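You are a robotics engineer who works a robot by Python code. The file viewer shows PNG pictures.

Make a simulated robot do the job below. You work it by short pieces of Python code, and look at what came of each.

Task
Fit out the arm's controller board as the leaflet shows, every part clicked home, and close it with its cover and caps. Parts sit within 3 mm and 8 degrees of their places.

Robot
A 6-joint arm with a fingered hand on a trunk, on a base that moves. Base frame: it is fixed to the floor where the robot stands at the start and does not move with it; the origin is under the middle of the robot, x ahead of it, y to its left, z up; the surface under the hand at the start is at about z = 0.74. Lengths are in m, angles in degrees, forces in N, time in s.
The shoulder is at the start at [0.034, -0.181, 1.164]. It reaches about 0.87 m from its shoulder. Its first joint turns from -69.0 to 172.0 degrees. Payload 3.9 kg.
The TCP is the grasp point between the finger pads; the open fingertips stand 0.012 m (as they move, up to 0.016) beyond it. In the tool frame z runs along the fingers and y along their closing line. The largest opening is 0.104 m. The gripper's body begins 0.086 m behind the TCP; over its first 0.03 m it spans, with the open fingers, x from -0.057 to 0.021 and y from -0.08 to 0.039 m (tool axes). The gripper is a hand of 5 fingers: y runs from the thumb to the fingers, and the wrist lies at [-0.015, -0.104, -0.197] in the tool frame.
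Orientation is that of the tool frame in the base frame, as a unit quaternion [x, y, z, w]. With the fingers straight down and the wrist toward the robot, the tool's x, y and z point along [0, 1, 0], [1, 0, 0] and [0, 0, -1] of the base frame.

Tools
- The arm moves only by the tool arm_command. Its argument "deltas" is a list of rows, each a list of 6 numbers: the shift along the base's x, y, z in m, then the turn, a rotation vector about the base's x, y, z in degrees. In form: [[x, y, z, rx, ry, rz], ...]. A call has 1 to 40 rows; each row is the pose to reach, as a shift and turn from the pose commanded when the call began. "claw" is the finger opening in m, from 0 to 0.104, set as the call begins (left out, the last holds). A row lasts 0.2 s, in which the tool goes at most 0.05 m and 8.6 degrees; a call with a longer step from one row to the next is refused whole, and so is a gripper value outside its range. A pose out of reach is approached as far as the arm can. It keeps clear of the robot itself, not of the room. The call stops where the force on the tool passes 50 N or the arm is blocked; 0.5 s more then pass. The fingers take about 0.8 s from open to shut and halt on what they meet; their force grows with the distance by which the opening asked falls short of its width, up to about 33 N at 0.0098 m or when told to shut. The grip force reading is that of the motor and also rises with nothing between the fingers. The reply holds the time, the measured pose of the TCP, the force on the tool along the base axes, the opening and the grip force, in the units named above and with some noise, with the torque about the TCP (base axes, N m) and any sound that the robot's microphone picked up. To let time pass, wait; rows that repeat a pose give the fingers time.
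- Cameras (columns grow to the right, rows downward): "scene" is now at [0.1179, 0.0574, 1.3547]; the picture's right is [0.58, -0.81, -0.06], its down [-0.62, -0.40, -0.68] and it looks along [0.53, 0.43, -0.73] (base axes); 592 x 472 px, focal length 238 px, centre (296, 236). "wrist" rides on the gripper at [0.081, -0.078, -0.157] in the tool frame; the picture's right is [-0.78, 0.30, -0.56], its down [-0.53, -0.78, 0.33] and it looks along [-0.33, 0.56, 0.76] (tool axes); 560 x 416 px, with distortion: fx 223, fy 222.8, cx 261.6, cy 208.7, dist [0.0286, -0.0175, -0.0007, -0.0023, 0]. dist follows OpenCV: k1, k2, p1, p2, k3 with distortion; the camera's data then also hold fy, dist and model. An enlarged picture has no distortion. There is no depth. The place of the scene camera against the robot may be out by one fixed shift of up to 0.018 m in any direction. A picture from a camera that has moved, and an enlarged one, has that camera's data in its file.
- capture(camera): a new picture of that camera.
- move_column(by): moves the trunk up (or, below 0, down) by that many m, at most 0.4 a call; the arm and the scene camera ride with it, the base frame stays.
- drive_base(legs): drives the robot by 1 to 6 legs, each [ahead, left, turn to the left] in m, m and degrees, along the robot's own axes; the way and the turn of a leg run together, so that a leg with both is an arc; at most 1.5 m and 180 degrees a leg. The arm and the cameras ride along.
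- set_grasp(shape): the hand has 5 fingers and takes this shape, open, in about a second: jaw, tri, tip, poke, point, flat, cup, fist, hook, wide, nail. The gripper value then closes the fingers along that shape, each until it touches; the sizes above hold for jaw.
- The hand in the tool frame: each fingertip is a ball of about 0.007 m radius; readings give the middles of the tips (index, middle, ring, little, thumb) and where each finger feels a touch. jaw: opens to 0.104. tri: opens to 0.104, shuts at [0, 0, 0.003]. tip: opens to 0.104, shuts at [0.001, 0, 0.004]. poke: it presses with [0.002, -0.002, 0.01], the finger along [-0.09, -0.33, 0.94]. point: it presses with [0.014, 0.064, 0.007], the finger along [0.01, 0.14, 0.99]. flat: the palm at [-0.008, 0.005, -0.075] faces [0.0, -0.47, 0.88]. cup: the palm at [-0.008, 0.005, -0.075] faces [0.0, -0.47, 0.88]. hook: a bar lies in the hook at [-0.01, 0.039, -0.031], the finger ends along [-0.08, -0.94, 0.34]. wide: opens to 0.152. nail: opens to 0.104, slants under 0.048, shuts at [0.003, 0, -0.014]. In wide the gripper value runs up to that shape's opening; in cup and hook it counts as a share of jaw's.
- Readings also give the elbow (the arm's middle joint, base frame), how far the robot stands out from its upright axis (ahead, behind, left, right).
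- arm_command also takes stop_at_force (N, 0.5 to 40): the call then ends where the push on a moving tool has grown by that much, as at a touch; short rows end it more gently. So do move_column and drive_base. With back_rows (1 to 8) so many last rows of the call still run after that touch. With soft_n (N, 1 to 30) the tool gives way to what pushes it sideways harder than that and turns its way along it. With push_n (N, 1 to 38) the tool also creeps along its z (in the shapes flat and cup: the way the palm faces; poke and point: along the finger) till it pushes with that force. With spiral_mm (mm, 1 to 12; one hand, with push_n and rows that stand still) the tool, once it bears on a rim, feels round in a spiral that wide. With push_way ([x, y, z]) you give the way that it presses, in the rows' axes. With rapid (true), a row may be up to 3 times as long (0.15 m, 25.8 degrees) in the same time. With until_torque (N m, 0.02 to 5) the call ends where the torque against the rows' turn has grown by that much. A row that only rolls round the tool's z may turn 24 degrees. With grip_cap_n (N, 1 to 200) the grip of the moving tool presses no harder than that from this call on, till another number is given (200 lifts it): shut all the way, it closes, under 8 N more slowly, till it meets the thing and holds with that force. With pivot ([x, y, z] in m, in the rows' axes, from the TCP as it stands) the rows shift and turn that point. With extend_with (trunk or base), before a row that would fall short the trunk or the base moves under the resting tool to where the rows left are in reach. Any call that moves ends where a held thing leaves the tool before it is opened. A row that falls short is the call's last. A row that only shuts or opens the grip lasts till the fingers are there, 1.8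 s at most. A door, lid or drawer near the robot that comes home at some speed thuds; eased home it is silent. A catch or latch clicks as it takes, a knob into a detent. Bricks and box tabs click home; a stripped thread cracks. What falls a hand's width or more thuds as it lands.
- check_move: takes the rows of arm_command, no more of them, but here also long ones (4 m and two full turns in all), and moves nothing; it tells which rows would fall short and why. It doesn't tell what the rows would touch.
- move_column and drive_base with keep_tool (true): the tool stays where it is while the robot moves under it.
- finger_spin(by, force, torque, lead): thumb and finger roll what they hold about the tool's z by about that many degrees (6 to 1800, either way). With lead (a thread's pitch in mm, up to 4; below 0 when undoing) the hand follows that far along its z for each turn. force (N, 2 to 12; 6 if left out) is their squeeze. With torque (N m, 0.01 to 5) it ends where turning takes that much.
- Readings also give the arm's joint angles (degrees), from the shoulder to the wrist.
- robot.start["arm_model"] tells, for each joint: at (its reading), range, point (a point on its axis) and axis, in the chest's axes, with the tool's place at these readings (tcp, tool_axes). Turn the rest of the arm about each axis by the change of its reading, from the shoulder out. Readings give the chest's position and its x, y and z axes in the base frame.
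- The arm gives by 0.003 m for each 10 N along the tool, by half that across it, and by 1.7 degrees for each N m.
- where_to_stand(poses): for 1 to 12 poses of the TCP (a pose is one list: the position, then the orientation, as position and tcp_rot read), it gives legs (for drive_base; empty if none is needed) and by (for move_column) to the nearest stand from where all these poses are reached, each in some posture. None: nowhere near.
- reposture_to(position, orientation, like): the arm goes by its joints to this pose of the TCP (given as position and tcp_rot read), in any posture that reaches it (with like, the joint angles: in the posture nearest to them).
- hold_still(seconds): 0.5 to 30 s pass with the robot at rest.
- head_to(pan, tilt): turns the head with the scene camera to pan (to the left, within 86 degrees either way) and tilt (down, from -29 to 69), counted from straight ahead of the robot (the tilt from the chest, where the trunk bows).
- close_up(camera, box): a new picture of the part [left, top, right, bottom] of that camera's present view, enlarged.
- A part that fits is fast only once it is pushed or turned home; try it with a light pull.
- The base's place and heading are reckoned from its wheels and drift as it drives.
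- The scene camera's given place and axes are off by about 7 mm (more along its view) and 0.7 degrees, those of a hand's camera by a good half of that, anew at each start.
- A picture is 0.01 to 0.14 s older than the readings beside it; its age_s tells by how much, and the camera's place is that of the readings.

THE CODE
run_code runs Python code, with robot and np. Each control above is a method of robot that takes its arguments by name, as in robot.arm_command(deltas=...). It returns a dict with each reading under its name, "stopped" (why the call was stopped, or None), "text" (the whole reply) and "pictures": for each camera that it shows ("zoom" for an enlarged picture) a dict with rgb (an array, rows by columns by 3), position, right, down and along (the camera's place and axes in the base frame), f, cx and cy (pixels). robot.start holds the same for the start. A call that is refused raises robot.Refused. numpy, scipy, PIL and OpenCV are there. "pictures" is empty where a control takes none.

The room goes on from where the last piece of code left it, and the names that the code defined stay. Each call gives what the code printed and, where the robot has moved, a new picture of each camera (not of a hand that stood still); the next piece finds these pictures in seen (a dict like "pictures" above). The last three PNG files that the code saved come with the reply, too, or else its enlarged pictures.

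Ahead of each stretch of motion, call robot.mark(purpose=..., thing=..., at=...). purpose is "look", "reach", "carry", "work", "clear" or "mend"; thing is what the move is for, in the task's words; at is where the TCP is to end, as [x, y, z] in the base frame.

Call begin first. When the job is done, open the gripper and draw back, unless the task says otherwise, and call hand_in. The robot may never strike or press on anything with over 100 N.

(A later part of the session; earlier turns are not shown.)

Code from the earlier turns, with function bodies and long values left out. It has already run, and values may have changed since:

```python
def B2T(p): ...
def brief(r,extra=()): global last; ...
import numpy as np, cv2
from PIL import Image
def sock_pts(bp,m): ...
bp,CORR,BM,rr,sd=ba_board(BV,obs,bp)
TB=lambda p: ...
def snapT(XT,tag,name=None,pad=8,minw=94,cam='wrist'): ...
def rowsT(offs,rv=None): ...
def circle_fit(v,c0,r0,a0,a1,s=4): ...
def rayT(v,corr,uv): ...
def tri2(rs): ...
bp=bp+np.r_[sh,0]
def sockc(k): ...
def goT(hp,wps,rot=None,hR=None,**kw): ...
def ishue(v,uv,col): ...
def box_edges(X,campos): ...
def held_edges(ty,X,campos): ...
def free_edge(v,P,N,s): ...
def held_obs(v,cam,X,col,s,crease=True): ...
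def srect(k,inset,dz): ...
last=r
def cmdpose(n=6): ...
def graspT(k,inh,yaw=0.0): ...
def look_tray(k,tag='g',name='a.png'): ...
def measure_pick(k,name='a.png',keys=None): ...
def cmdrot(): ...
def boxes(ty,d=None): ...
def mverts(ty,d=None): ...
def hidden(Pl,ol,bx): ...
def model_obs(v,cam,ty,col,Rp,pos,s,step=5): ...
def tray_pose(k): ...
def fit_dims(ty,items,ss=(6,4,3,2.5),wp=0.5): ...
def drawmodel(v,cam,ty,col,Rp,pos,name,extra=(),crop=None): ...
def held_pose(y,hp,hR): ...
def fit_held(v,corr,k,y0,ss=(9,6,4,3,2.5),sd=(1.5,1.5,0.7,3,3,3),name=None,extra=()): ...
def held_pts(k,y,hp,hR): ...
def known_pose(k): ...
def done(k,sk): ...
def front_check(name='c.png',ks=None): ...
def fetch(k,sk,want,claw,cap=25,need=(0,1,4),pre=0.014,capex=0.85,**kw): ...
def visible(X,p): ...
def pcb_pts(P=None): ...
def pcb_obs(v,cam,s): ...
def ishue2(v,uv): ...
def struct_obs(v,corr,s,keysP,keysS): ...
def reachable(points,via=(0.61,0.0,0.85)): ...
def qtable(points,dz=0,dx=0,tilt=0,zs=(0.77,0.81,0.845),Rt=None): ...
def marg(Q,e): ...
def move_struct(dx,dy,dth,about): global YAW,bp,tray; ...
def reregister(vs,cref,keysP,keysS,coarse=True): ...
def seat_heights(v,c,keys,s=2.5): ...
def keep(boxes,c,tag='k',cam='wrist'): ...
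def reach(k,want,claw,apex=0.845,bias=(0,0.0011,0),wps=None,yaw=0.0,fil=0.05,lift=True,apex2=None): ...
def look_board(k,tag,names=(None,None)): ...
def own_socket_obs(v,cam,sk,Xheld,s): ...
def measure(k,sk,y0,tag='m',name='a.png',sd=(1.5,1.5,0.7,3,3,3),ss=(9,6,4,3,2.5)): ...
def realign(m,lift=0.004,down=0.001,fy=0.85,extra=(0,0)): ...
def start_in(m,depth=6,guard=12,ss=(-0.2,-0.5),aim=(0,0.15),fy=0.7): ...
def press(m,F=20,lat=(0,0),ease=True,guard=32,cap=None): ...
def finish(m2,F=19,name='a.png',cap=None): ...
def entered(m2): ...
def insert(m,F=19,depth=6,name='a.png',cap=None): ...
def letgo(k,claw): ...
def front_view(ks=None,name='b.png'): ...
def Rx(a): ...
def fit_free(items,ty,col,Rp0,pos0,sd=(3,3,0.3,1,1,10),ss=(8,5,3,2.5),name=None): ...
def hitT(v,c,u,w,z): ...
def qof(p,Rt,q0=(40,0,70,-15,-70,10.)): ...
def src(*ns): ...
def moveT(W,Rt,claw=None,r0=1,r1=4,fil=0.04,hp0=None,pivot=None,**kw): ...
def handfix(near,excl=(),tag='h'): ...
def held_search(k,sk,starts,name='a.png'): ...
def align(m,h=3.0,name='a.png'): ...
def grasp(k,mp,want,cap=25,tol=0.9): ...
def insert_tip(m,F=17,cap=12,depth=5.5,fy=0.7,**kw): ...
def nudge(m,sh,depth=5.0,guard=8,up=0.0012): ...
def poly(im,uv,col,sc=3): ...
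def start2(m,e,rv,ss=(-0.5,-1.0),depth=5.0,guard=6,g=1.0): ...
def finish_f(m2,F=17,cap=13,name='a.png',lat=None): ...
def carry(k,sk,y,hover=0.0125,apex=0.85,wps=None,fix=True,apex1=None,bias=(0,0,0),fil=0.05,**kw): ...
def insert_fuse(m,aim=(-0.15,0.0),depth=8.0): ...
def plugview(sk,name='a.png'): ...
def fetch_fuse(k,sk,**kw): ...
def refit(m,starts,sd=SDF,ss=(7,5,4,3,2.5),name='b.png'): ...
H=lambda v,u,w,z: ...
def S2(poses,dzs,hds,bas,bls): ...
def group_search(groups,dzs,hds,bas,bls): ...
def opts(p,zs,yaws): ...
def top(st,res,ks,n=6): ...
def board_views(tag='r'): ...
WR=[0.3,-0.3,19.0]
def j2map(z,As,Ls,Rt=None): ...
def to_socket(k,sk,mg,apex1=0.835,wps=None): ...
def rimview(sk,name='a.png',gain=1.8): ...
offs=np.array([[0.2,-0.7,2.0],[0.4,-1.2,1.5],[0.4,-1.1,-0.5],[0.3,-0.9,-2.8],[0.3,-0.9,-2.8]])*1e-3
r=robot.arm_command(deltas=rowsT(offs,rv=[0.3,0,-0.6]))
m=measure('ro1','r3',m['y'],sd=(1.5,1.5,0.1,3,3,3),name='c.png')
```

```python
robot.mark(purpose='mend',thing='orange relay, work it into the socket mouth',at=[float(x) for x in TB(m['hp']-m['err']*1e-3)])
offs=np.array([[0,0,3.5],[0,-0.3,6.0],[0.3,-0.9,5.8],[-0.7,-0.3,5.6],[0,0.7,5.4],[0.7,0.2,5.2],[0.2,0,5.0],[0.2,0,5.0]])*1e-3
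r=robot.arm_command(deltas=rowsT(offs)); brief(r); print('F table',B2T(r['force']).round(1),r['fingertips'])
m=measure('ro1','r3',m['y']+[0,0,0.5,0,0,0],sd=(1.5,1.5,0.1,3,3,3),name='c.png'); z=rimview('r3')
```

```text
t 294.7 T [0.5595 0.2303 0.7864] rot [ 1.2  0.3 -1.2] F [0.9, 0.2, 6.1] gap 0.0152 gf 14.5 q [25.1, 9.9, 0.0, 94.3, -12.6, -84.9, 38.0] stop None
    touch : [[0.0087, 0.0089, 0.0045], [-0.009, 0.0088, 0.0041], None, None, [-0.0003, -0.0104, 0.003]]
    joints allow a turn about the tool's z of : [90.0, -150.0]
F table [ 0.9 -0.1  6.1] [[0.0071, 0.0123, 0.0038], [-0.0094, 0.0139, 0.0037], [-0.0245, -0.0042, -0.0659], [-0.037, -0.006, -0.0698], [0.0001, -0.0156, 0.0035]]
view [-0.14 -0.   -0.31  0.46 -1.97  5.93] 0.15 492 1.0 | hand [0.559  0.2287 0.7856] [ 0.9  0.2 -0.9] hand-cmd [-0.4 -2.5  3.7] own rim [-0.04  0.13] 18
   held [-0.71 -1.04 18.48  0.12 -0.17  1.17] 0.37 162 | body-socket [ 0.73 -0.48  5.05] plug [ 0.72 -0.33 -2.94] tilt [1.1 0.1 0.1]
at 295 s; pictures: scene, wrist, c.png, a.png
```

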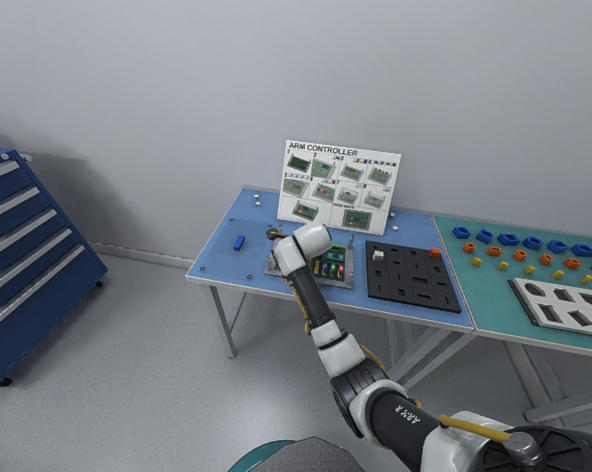

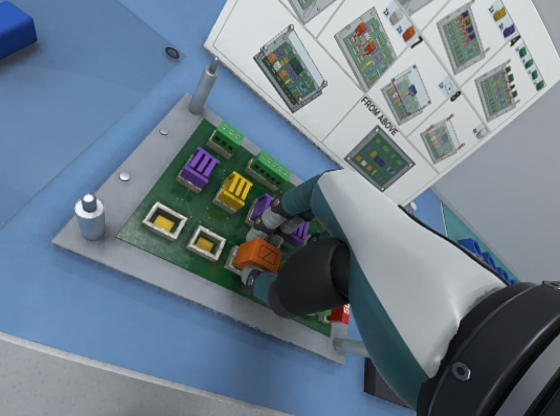

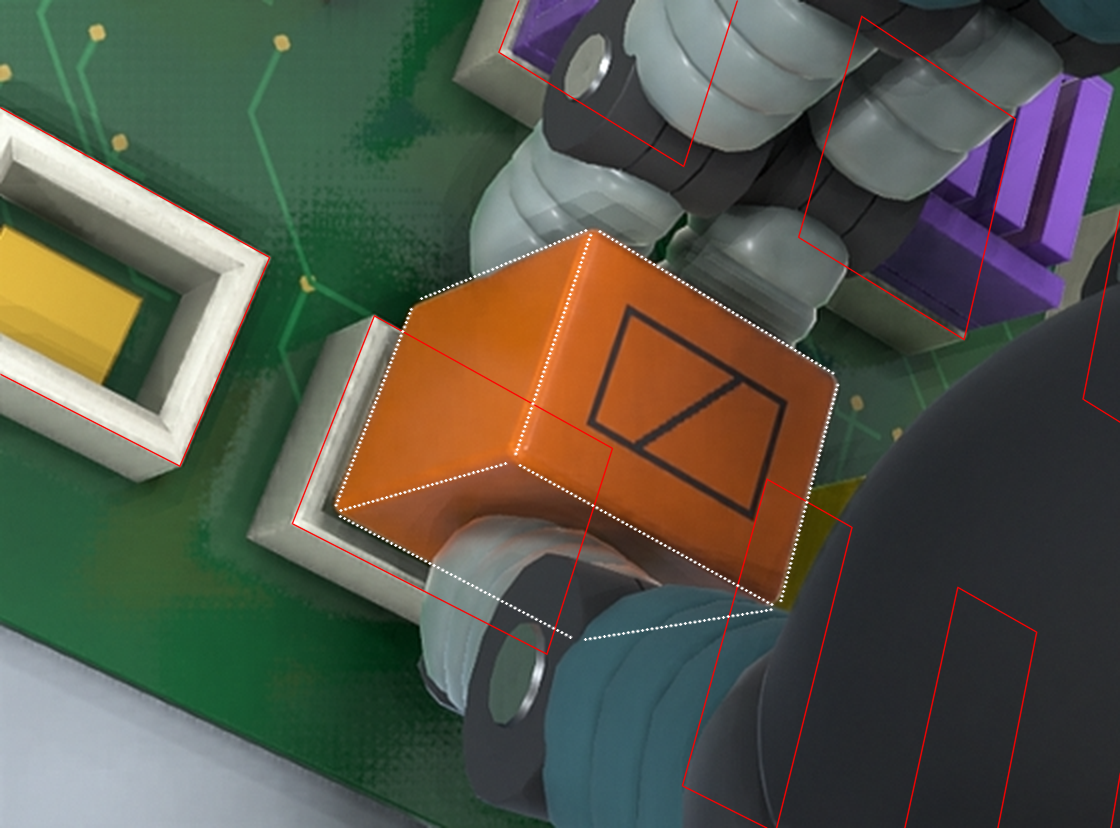

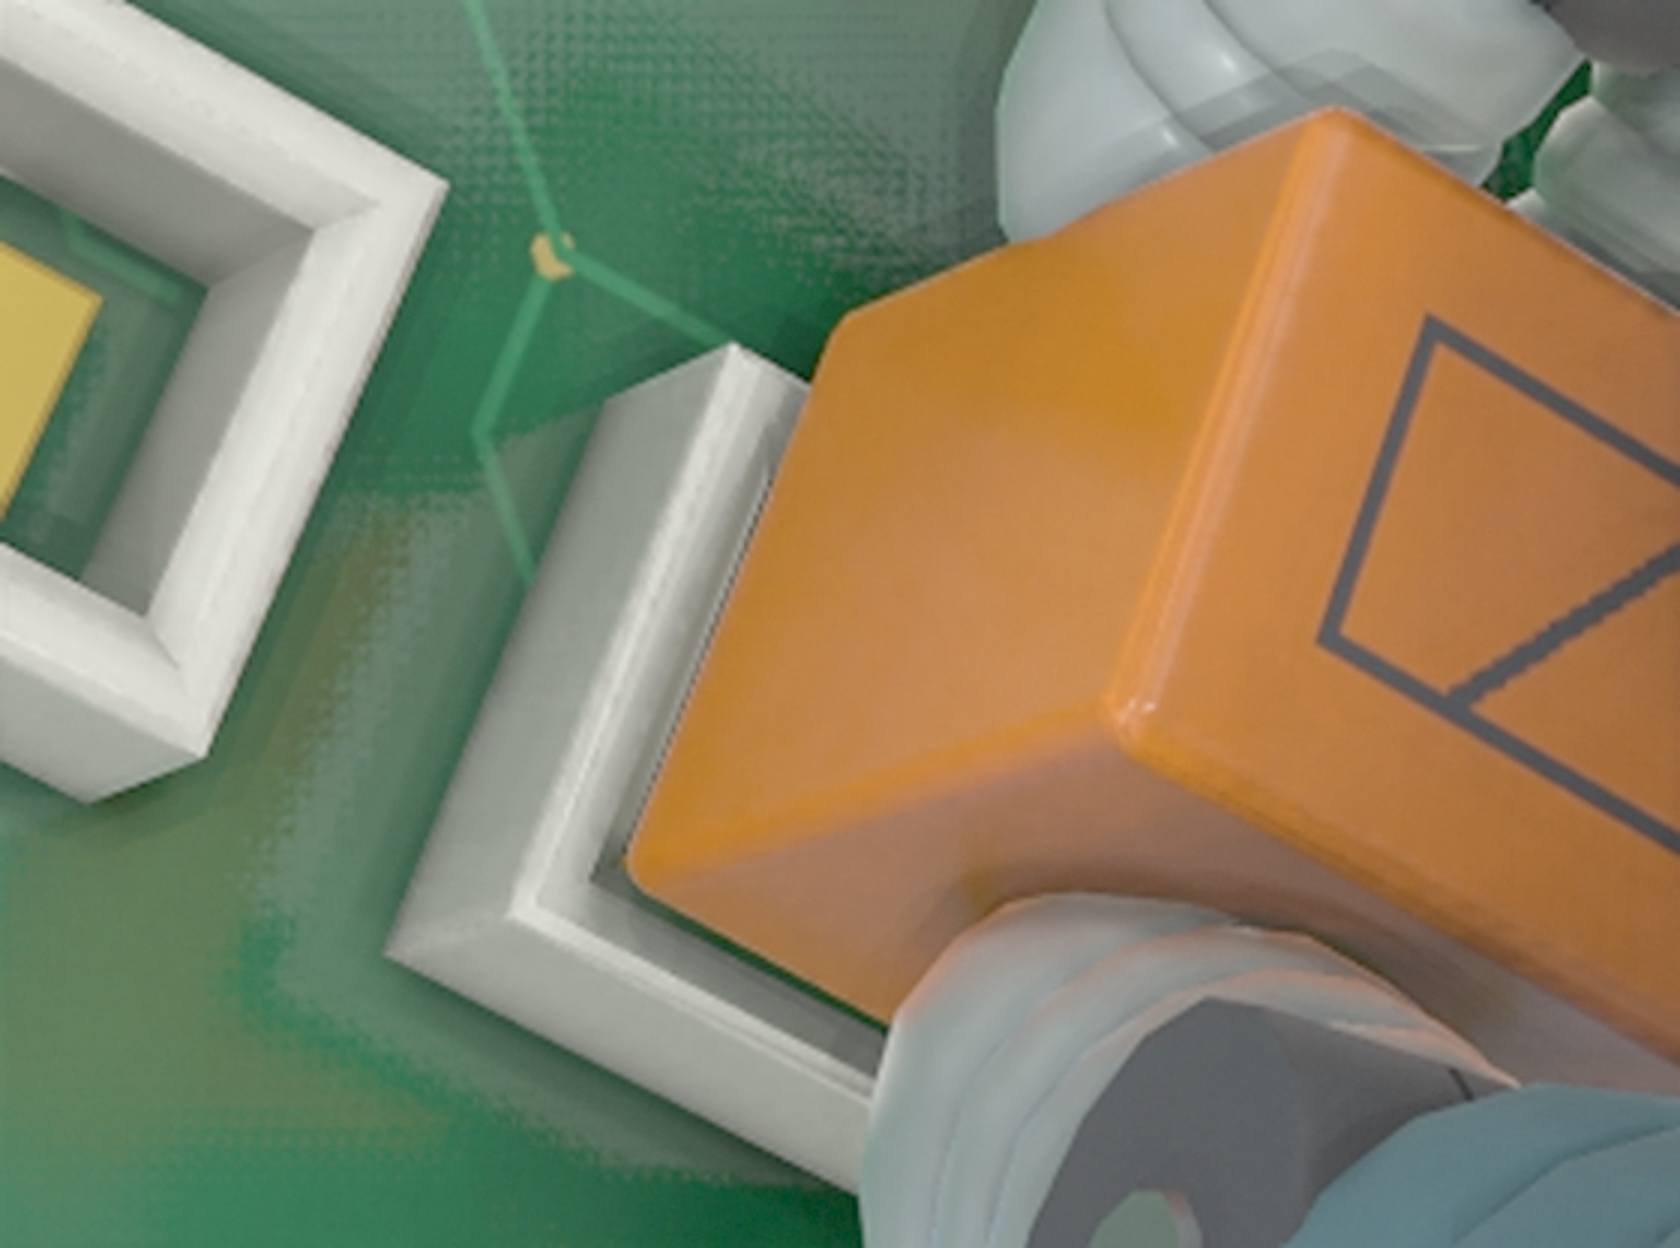

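```python
robot.mark(purpose='work',thing='orange relay, press it home',at=[float(x) for x in TB(m['hp']-m['err']*1e-3)])
offs=np.array([[-0.2,-0.3,-2.5],[-0.4,-0.6,-5.0],[-0.6,-0.9,-7.5],[-0.8,-1.2,-9.5],[-0.9,-1.4,-11.0],[-0.9,-1.4,-11.0]])*1e-3
r=robot.arm_command(deltas=rowsT(offs,rv=[-0.6,0,0]),grip_cap_n=20,stop_at_force=26); brief(r); print('F table',B2T(r['force']).round(1),r['fingertips'])
m=measure('ro1','r3',m['y']-[0,0,0.5,0,0,0],sd=(1.5,1.5,0.5,3,3,3),name='c.png'); z=rimview('r3')
```

```text
t 296.1 T [0.5592 0.2296 0.7793] rot [ 0.8  0.1 -1.1] F [1.6, 1.3, 14.3] gap 0.0153 gf 19.7 q [24.6, 9.7, 0.0, 93.4, -13.1, -83.6, 38.2] stop None
    touch : [[0.0076, 0.0094, 0.0041], [-0.0069, 0.0101, 0.0039], None, None, [0.001, -0.0106, 0.0021]]
    joints allow a turn about the tool's z of : [110.0, -150.0]
    heard : snap
F table [ 1.9  0.8 14.3] [[0.0071, 0.0123, 0.0038], [-0.0083, 0.0126, 0.0039], [-0.0245, -0.0042, -0.0659], [-0.037, -0.006, -0.0698], [0.0005, -0.0162, 0.002]]
view [-0.13  0.08 -0.34 -0.24 -2.91  6.73] 0.17 469 1.0 | hand [0.5587 0.2281 0.7791] [ 0.6  0.1 -0.9] hand-cmd [-0.1 -1.8  8.3] own rim [0. 0.] 0
   held [ 0.16 -0.73 17.69  0.6  -0.27  0.95] 0.46 162 | body-socket [ 0.79 -0.36 -0.63] plug [ 0.82 -0.19 -8.63] tilt [ 1.2 -0.2 -0.2]
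at 296 s; pictures: scene, wrist, c.png, a.png
```

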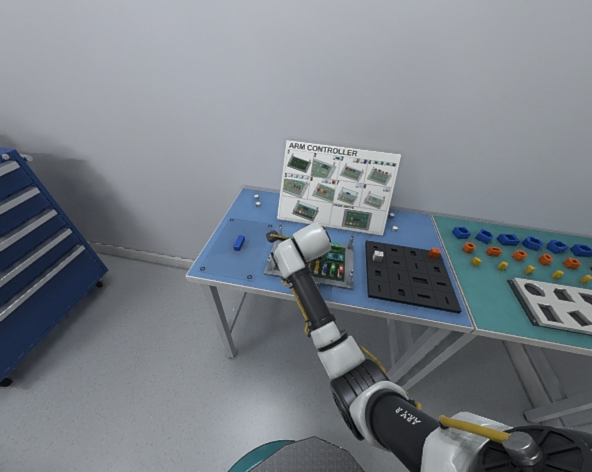

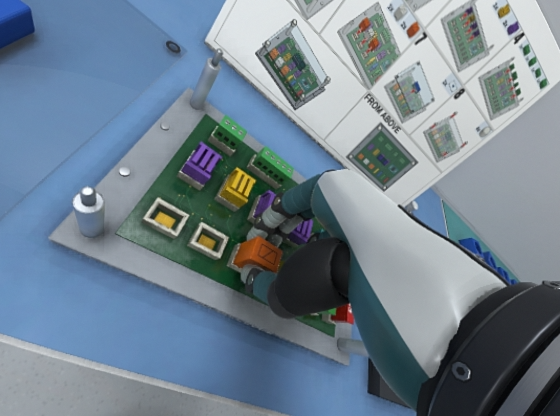

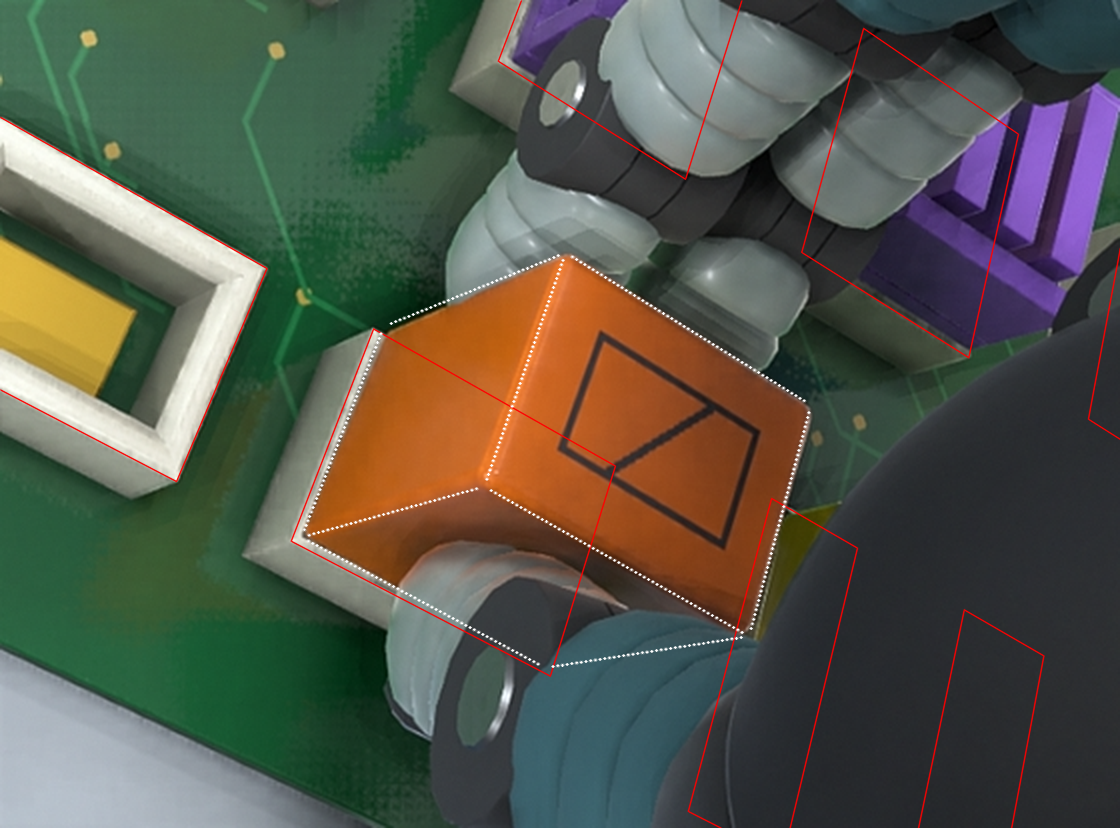

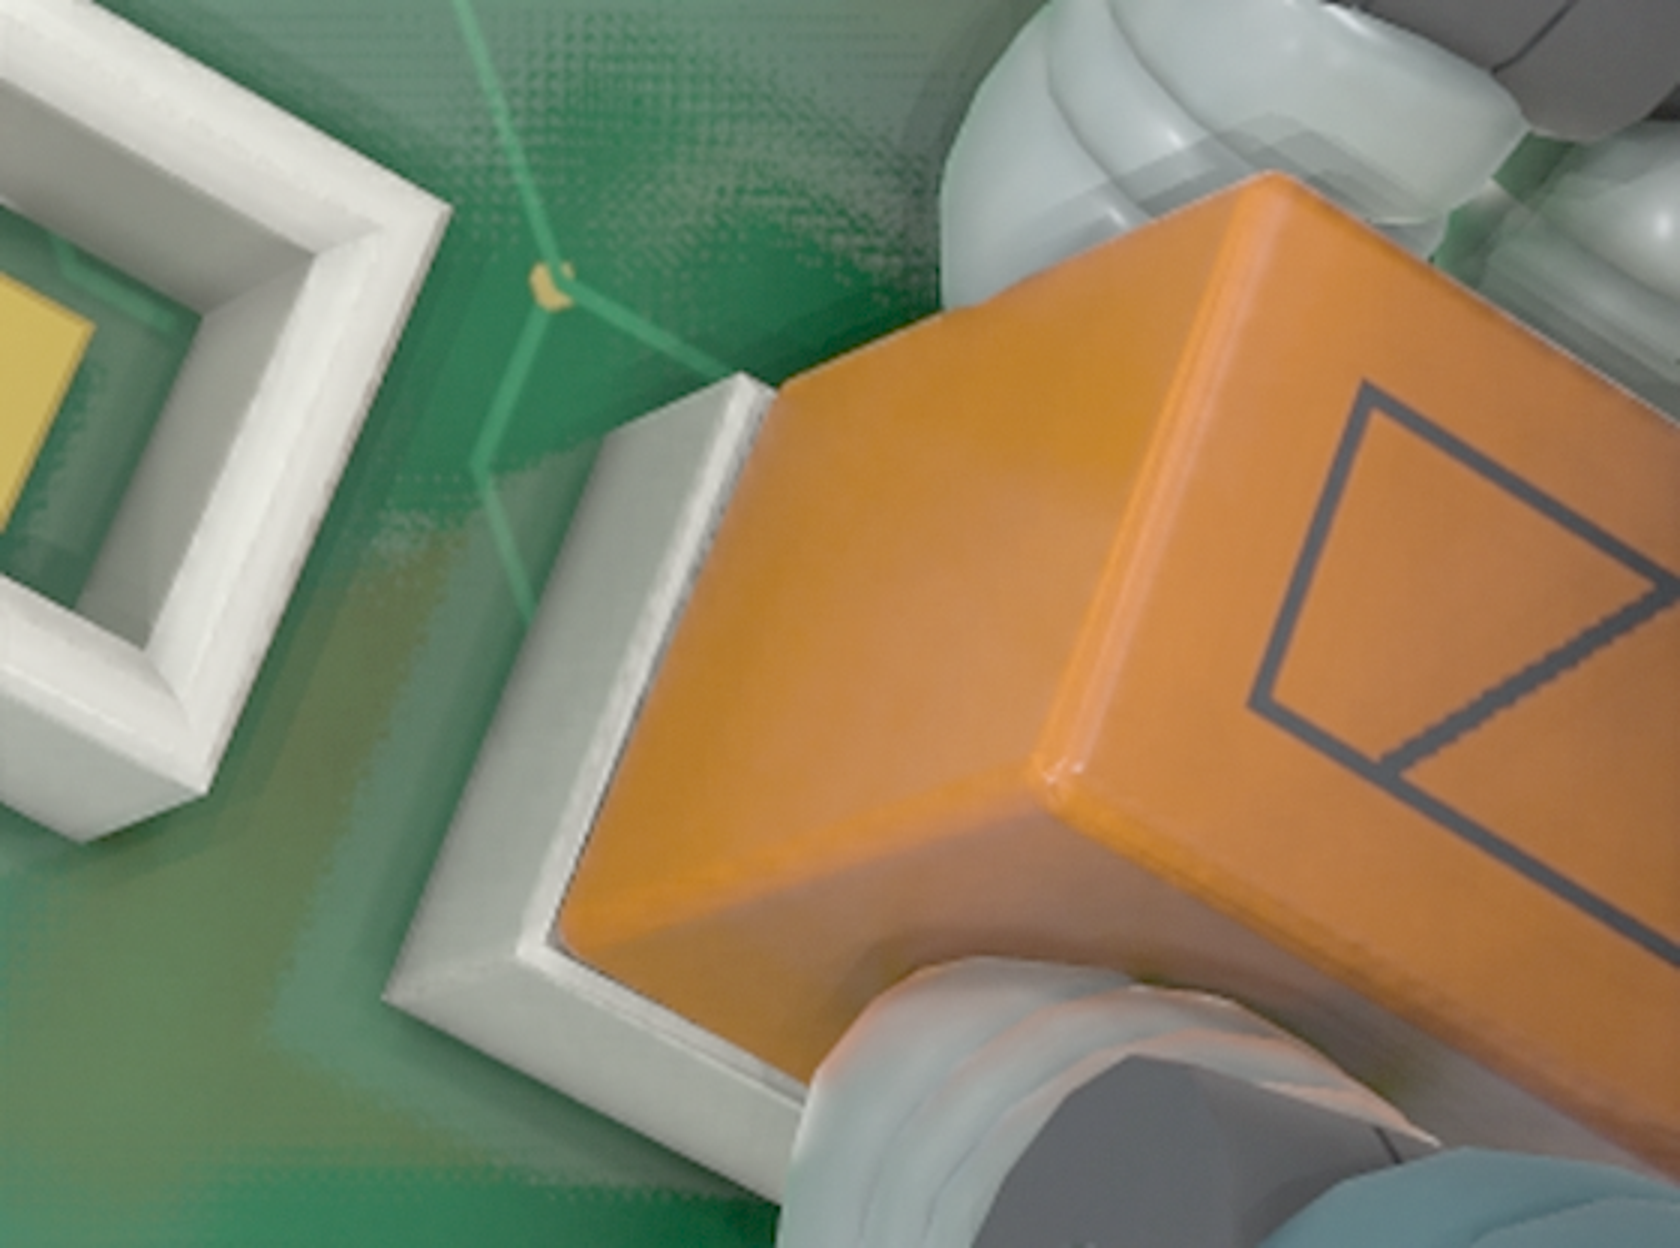

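```python
r=robot.arm_command(deltas=rowsT([[0.0002,0.0003,0.003],[0.0005,0.0006,0.0058],[0.0006,0.0007,0.0072]])); brief(r)
r=letgo('ro1',0.031); done('ro1','r3')
assert not last.get('touch') or not any(last['touch'])
r=reach('rw',WR,0.034,apex=0.852,apex2=0.835,wps=[np.array([0.615,0.10,0.852])],fil=0.04,bias=(0.0008,0.001,0.022))
mp=measure_pick('rw',name='c.png')
v=front_view(['r1','r3','f4','mc'],name='b.png')
```

```text
t 297.0 T [0.5601 0.2308 0.781 ] rot [ 0.6  0.7 -1.1] F [1.7, 1.4, 4.0] gap 0.0151 gf 20.1 q [24.9, 9.7, 0.0, 93.6, -12.9, -84.5, 38.0] stop None
    touch : [[0.0072, 0.0089, 0.004], [-0.0084, 0.0089, 0.0039], None, None, [0.0009, -0.0102, 0.002]]
    joints allow a turn about the tool's z of : [90.0, -150.0]
t 299.3 T [0.5607 0.2312 0.7795] rot [ 0.5  0.9 -1. ] F [0.3, 0.5, -0.3] gap 0.0309 gf 0.0 q [25.0, 9.7, 0.0, 93.4, -13.0, -84.5, 37.9] stop None
    mean force : [0.09, 0.53, 0.28]
    joints allow a turn about the tool's z of : [110.0, -140.0]
[[0.0081, 0.0214, 0.0039], [-0.0084, 0.0228, 0.0046], [-0.0247, -0.0069, -0.0563], [-0.0367, -0.0077, -0.0616], [0.0002, -0.023, 0.0028]]
t 302.0 T [ 0.648  -0.0055  0.7949] rot [-0.4 -0.3 -0. ] F [0.5, 0.6, 0.0] gap 0.033 gf 0.0 q [5.7, 55.9, 0.0, 91.4, 29.4, -64.1, 46.7] stop None
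    joints allow a turn about the tool's z of : [110.0, -90.0]
[[0.008, 0.0232, 0.0035], [-0.0089, 0.0239, 0.0042], [-0.0247, -0.0069, -0.0563], [-0.0367, -0.0077, -0.0616], [0.0, -0.0252, 0.0024]]
view [-0.49 -0.23 -0.05  1.01 -4.43  5.87] 0.51 119 0.71 | hand [ 0.647  -0.0068  0.7962] [-0.3 -0.  -0.2] part in tool [ 2.21  0.9  41.07] hand-cmd [-2.4 -2.6  0.3]
at 302 s; pictures: scene, wrist, c.png, b.png
```

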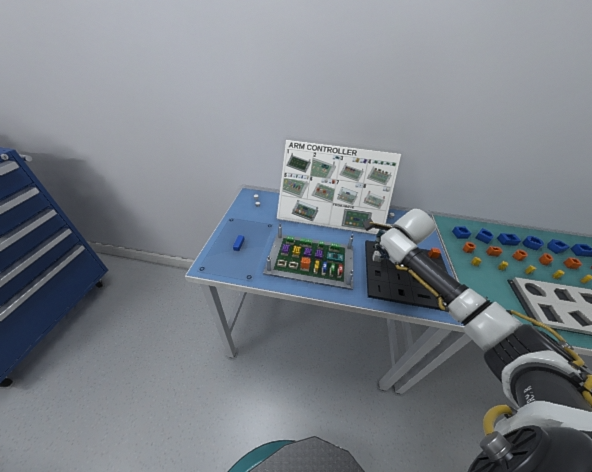

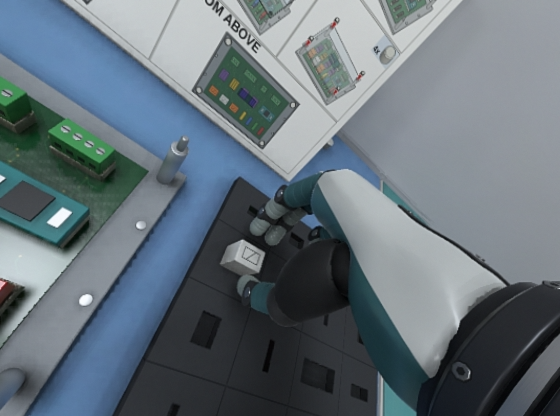

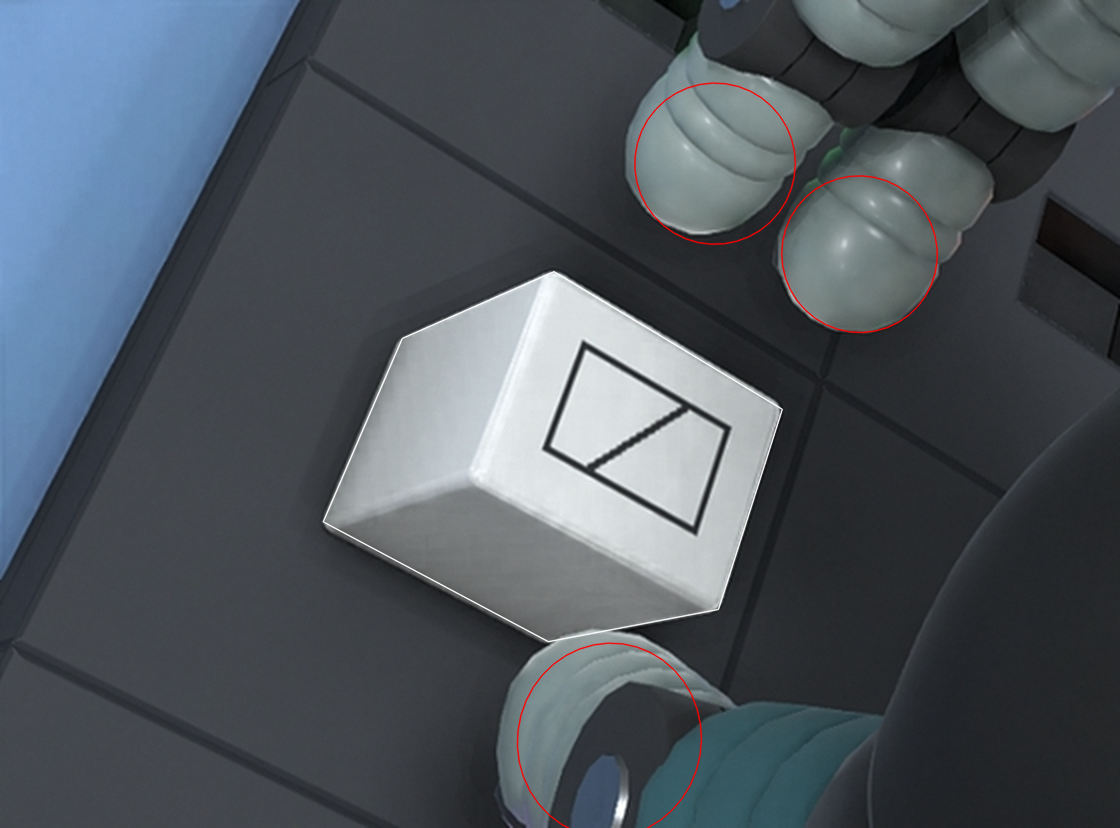

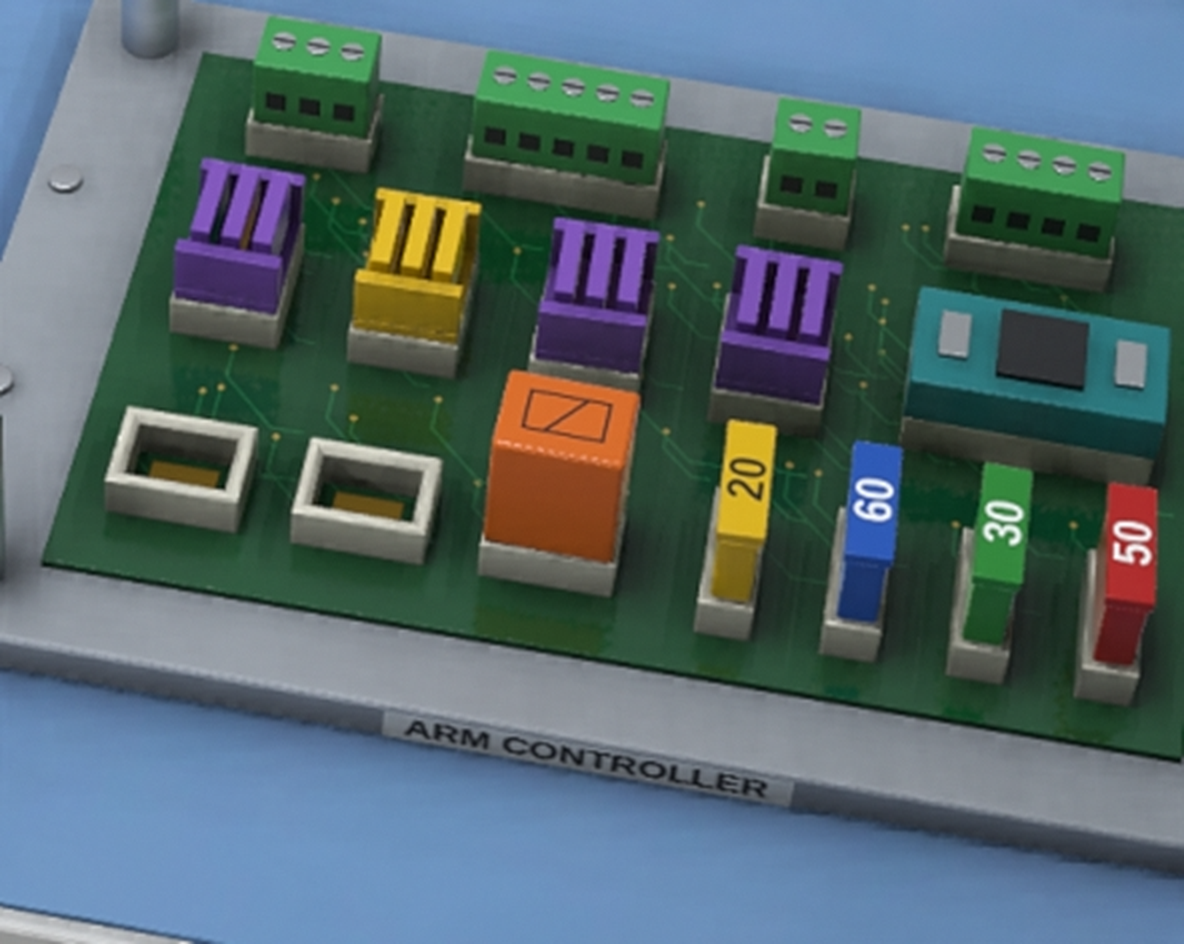

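```python
keep([[125,120,219,195]],mp['c'])
mg=grasp('rw',mp,[0.3,0.8,19.0],cap=15)
def to_socket(k,sk,mg,apex1=0.835,wps=None):
    t=last.get('touch'); assert t and t[0] and t[1] and t[4], t
    y=mg['y']*[1,1,1,0.5,0.5,0.7]
    r=carry(k,sk,y,apex=0.853,apex1=apex1,wps=wps,fil=0.04,bias=(0.0015,0.002,-0.001)); print(r['fingertips'])
    y0=mg['y'].copy(); y0[2]-=0.7
    return measure(k,sk,y0,sd=(1.5,1.5,0.1,3,3,3),ss=(10,7,5,3,2.5))
m=to_socket('rw','r2',mg,apex1=0.84,wps=[np.array([0.625,0.06,0.857])])
```

```text
t 305.0 T [ 0.6496 -0.0018  0.7722] rot [-0.4 -0.2 -0.1] F [0.4, 1.0, 0.0] gap 0.0158 gf 15.5 q [7.2, 51.7, 0.0, 88.3, 26.2, -62.7, 44.4] stop None
    mean force : [0.33, 0.0, 0.09]
    touch : [[0.0082, 0.0104, 0.0037], [-0.009, 0.0104, 0.005], None, None, [-0.0002, -0.0104, 0.0032]]
    joints allow a turn about the tool's z of : [100.0, -80.0]
[[0.0077, 0.0144, 0.004], [-0.0089, 0.0137, 0.0046], [-0.0249, -0.0073, -0.0634], [-0.0359, -0.0063, -0.0689], [-0.0001, -0.0149, 0.003]]
view [-0.18 -0.09 -0.29  1.72 -3.74  4.99] 0.34 79 0.87 | hand [ 0.6481 -0.0037  0.7735] [-0.3 -0.2  0.1] part in tool [-1.07 -0.28 18.35] hand-cmd [-1.  -1.5 -0.4]
   held fit [-1.26 -0.87 18.2  -1.2   1.29  0.11] diff [-0.19 -0.59 -0.15 -1.2   1.29 -0.03] 0.79 138
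t 308.0 T [0.5579 0.2693 0.7935] rot [ 0.3 -0.6 -0.2] F [-0.3, 0.0, 0.2] gap 0.0153 gf 14.7 q [28.9, 3.8, 0.0, 90.2, -19.3, -83.6, 36.3] stop None
    touch : [[0.009, 0.0104, 0.004], [-0.0091, 0.0105, 0.0036], None, None, [-0.0007, -0.0099, 0.0028]]
    joints allow a turn about the tool's z of : [110.0, -140.0]
[[0.0077, 0.0144, 0.004], [-0.0089, 0.0137, 0.0046], [-0.0256, -0.0039, -0.0658], [-0.0367, -0.0057, -0.0707], [-0.0001, -0.0149, 0.003]]
view [-0.34 -0.19 -0.55  0.69 -3.61  4.48] 0.57 1085 0.69 | hand [0.557  0.2682 0.7924] [ 0.1 -0.4  0. ] hand-cmd [-2.1 -1.6  0.3] own rim [0.04 0.13] 19
   held [-1.45 -0.99 17.48 -1.7   0.84  0.64] 0.65 149 | body-socket [-0.9  -0.04 12.89] plug [-0.96 -0.26  4.9 ] tilt [-1.6  0.4  0.5]
at 308 s; pictures: scene, wrist, b.png, a.png
```

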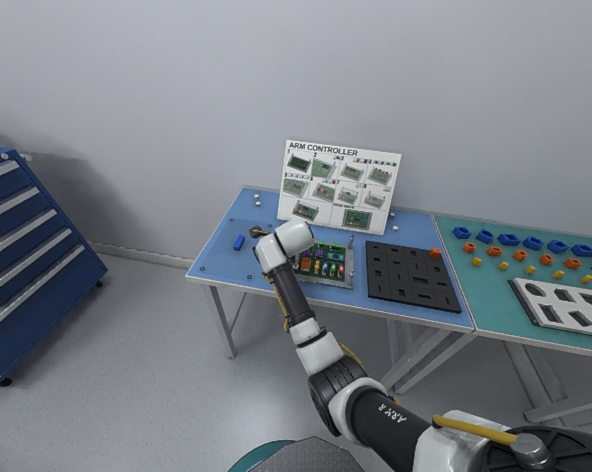

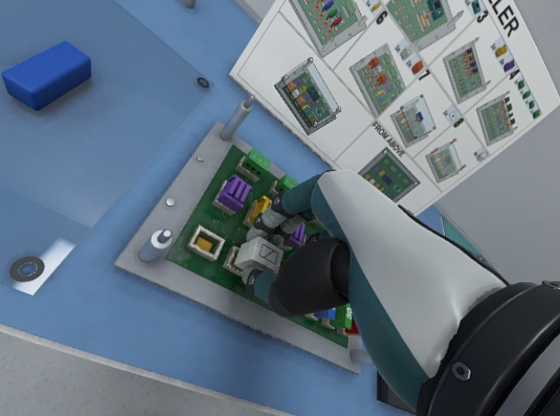

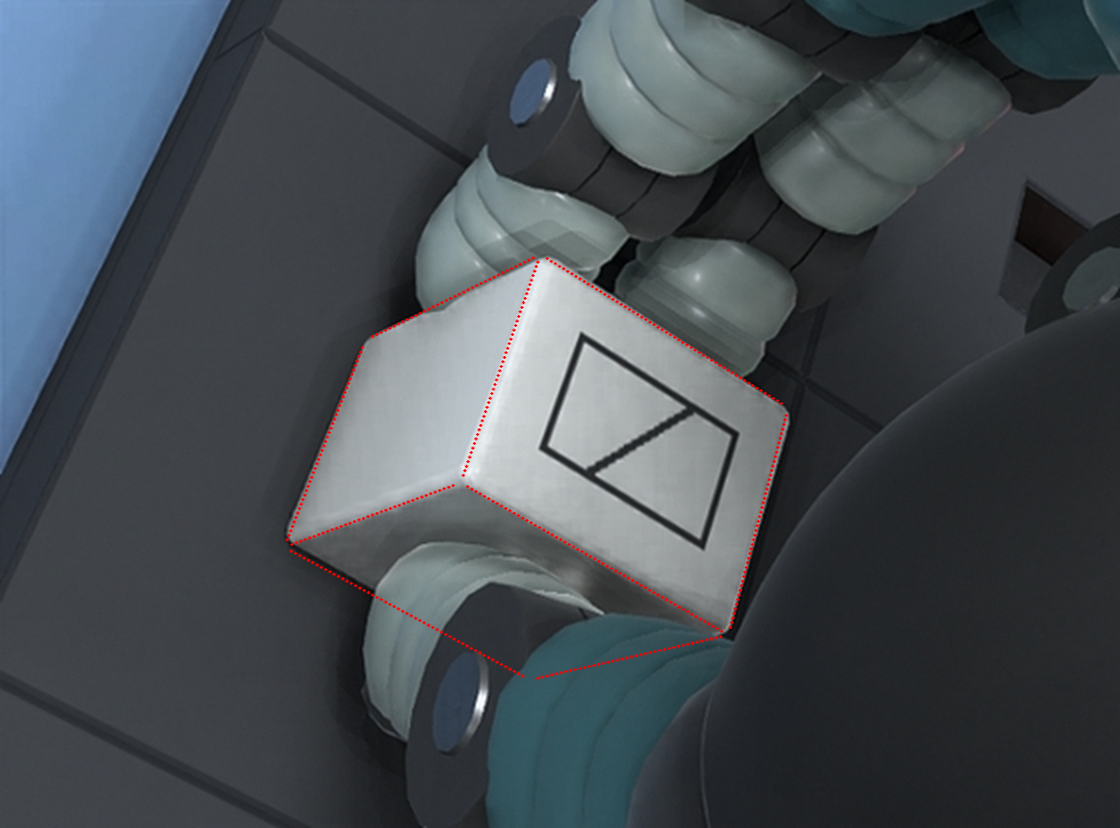

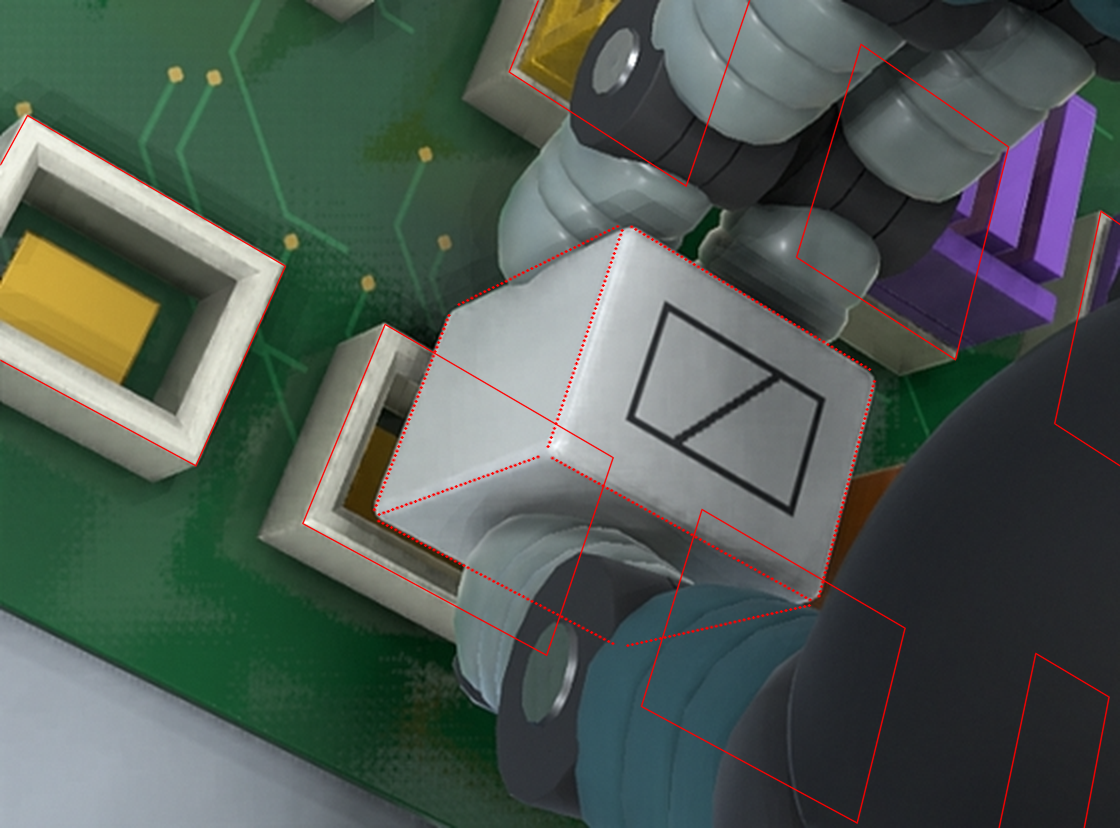

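```python
keep([[110,210,204,280],[185,70,279,145],[0,235,94,305],[0,35,100,115]],m['c'])
r=start2(m,m['plug']-[0.25,0.15,0],(1.0,0,0),ss=(-1.2,-2.0),depth=5.0,guard=12,g=0.7)
m=measure('rw','r2',m['y'],sd=(1.5,1.5,0.1,3,3,3),name='c.png'); z=rimview('r2',gain=1.3)
```

```text
t 309.5 T [0.5589 0.2695 0.7858] rot [ 1.3 -0.6 -0.2] F [-0.7, -0.4, 5.9] gap 0.0153 gf 15.6 q [28.4, 4.4, 0.0, 89.5, -18.0, -82.0, 37.3] stop None
    touch : [[0.0086, 0.0093, 0.0044], [-0.0092, 0.0097, 0.0036], None, None, [-0.0011, -0.0097, 0.0027]]
    joints allow a turn about the tool's z of : [100.0, -140.0]
F table [-0.8 -0.2  5.9] [[0.0077, 0.0144, 0.004], [-0.0089, 0.0137, 0.0046], [-0.0256, -0.0039, -0.0658], [-0.0367, -0.0057, -0.0707], [-0.0013, -0.0156, 0.0022]]
view [-0.41 -0.03 -0.51  1.19 -4.45  6.22] 0.7 1080 0.63 | hand [0.5587 0.2683 0.7855] [ 1.1 -0.4 -0. ] hand-cmd [-1.2 -1.8  3.2] own rim [0.03 0.21] 18
   held [-1.94 -1.06 17.44 -2.03  1.58  1.2 ] 0.96 152 | body-socket [ 0.76 -0.12  5.98] plug [ 0.6  -0.24 -2.01] tilt [-0.9  1.2  1. ]
at 310 s; pictures: scene, wrist, c.png, a.png
```

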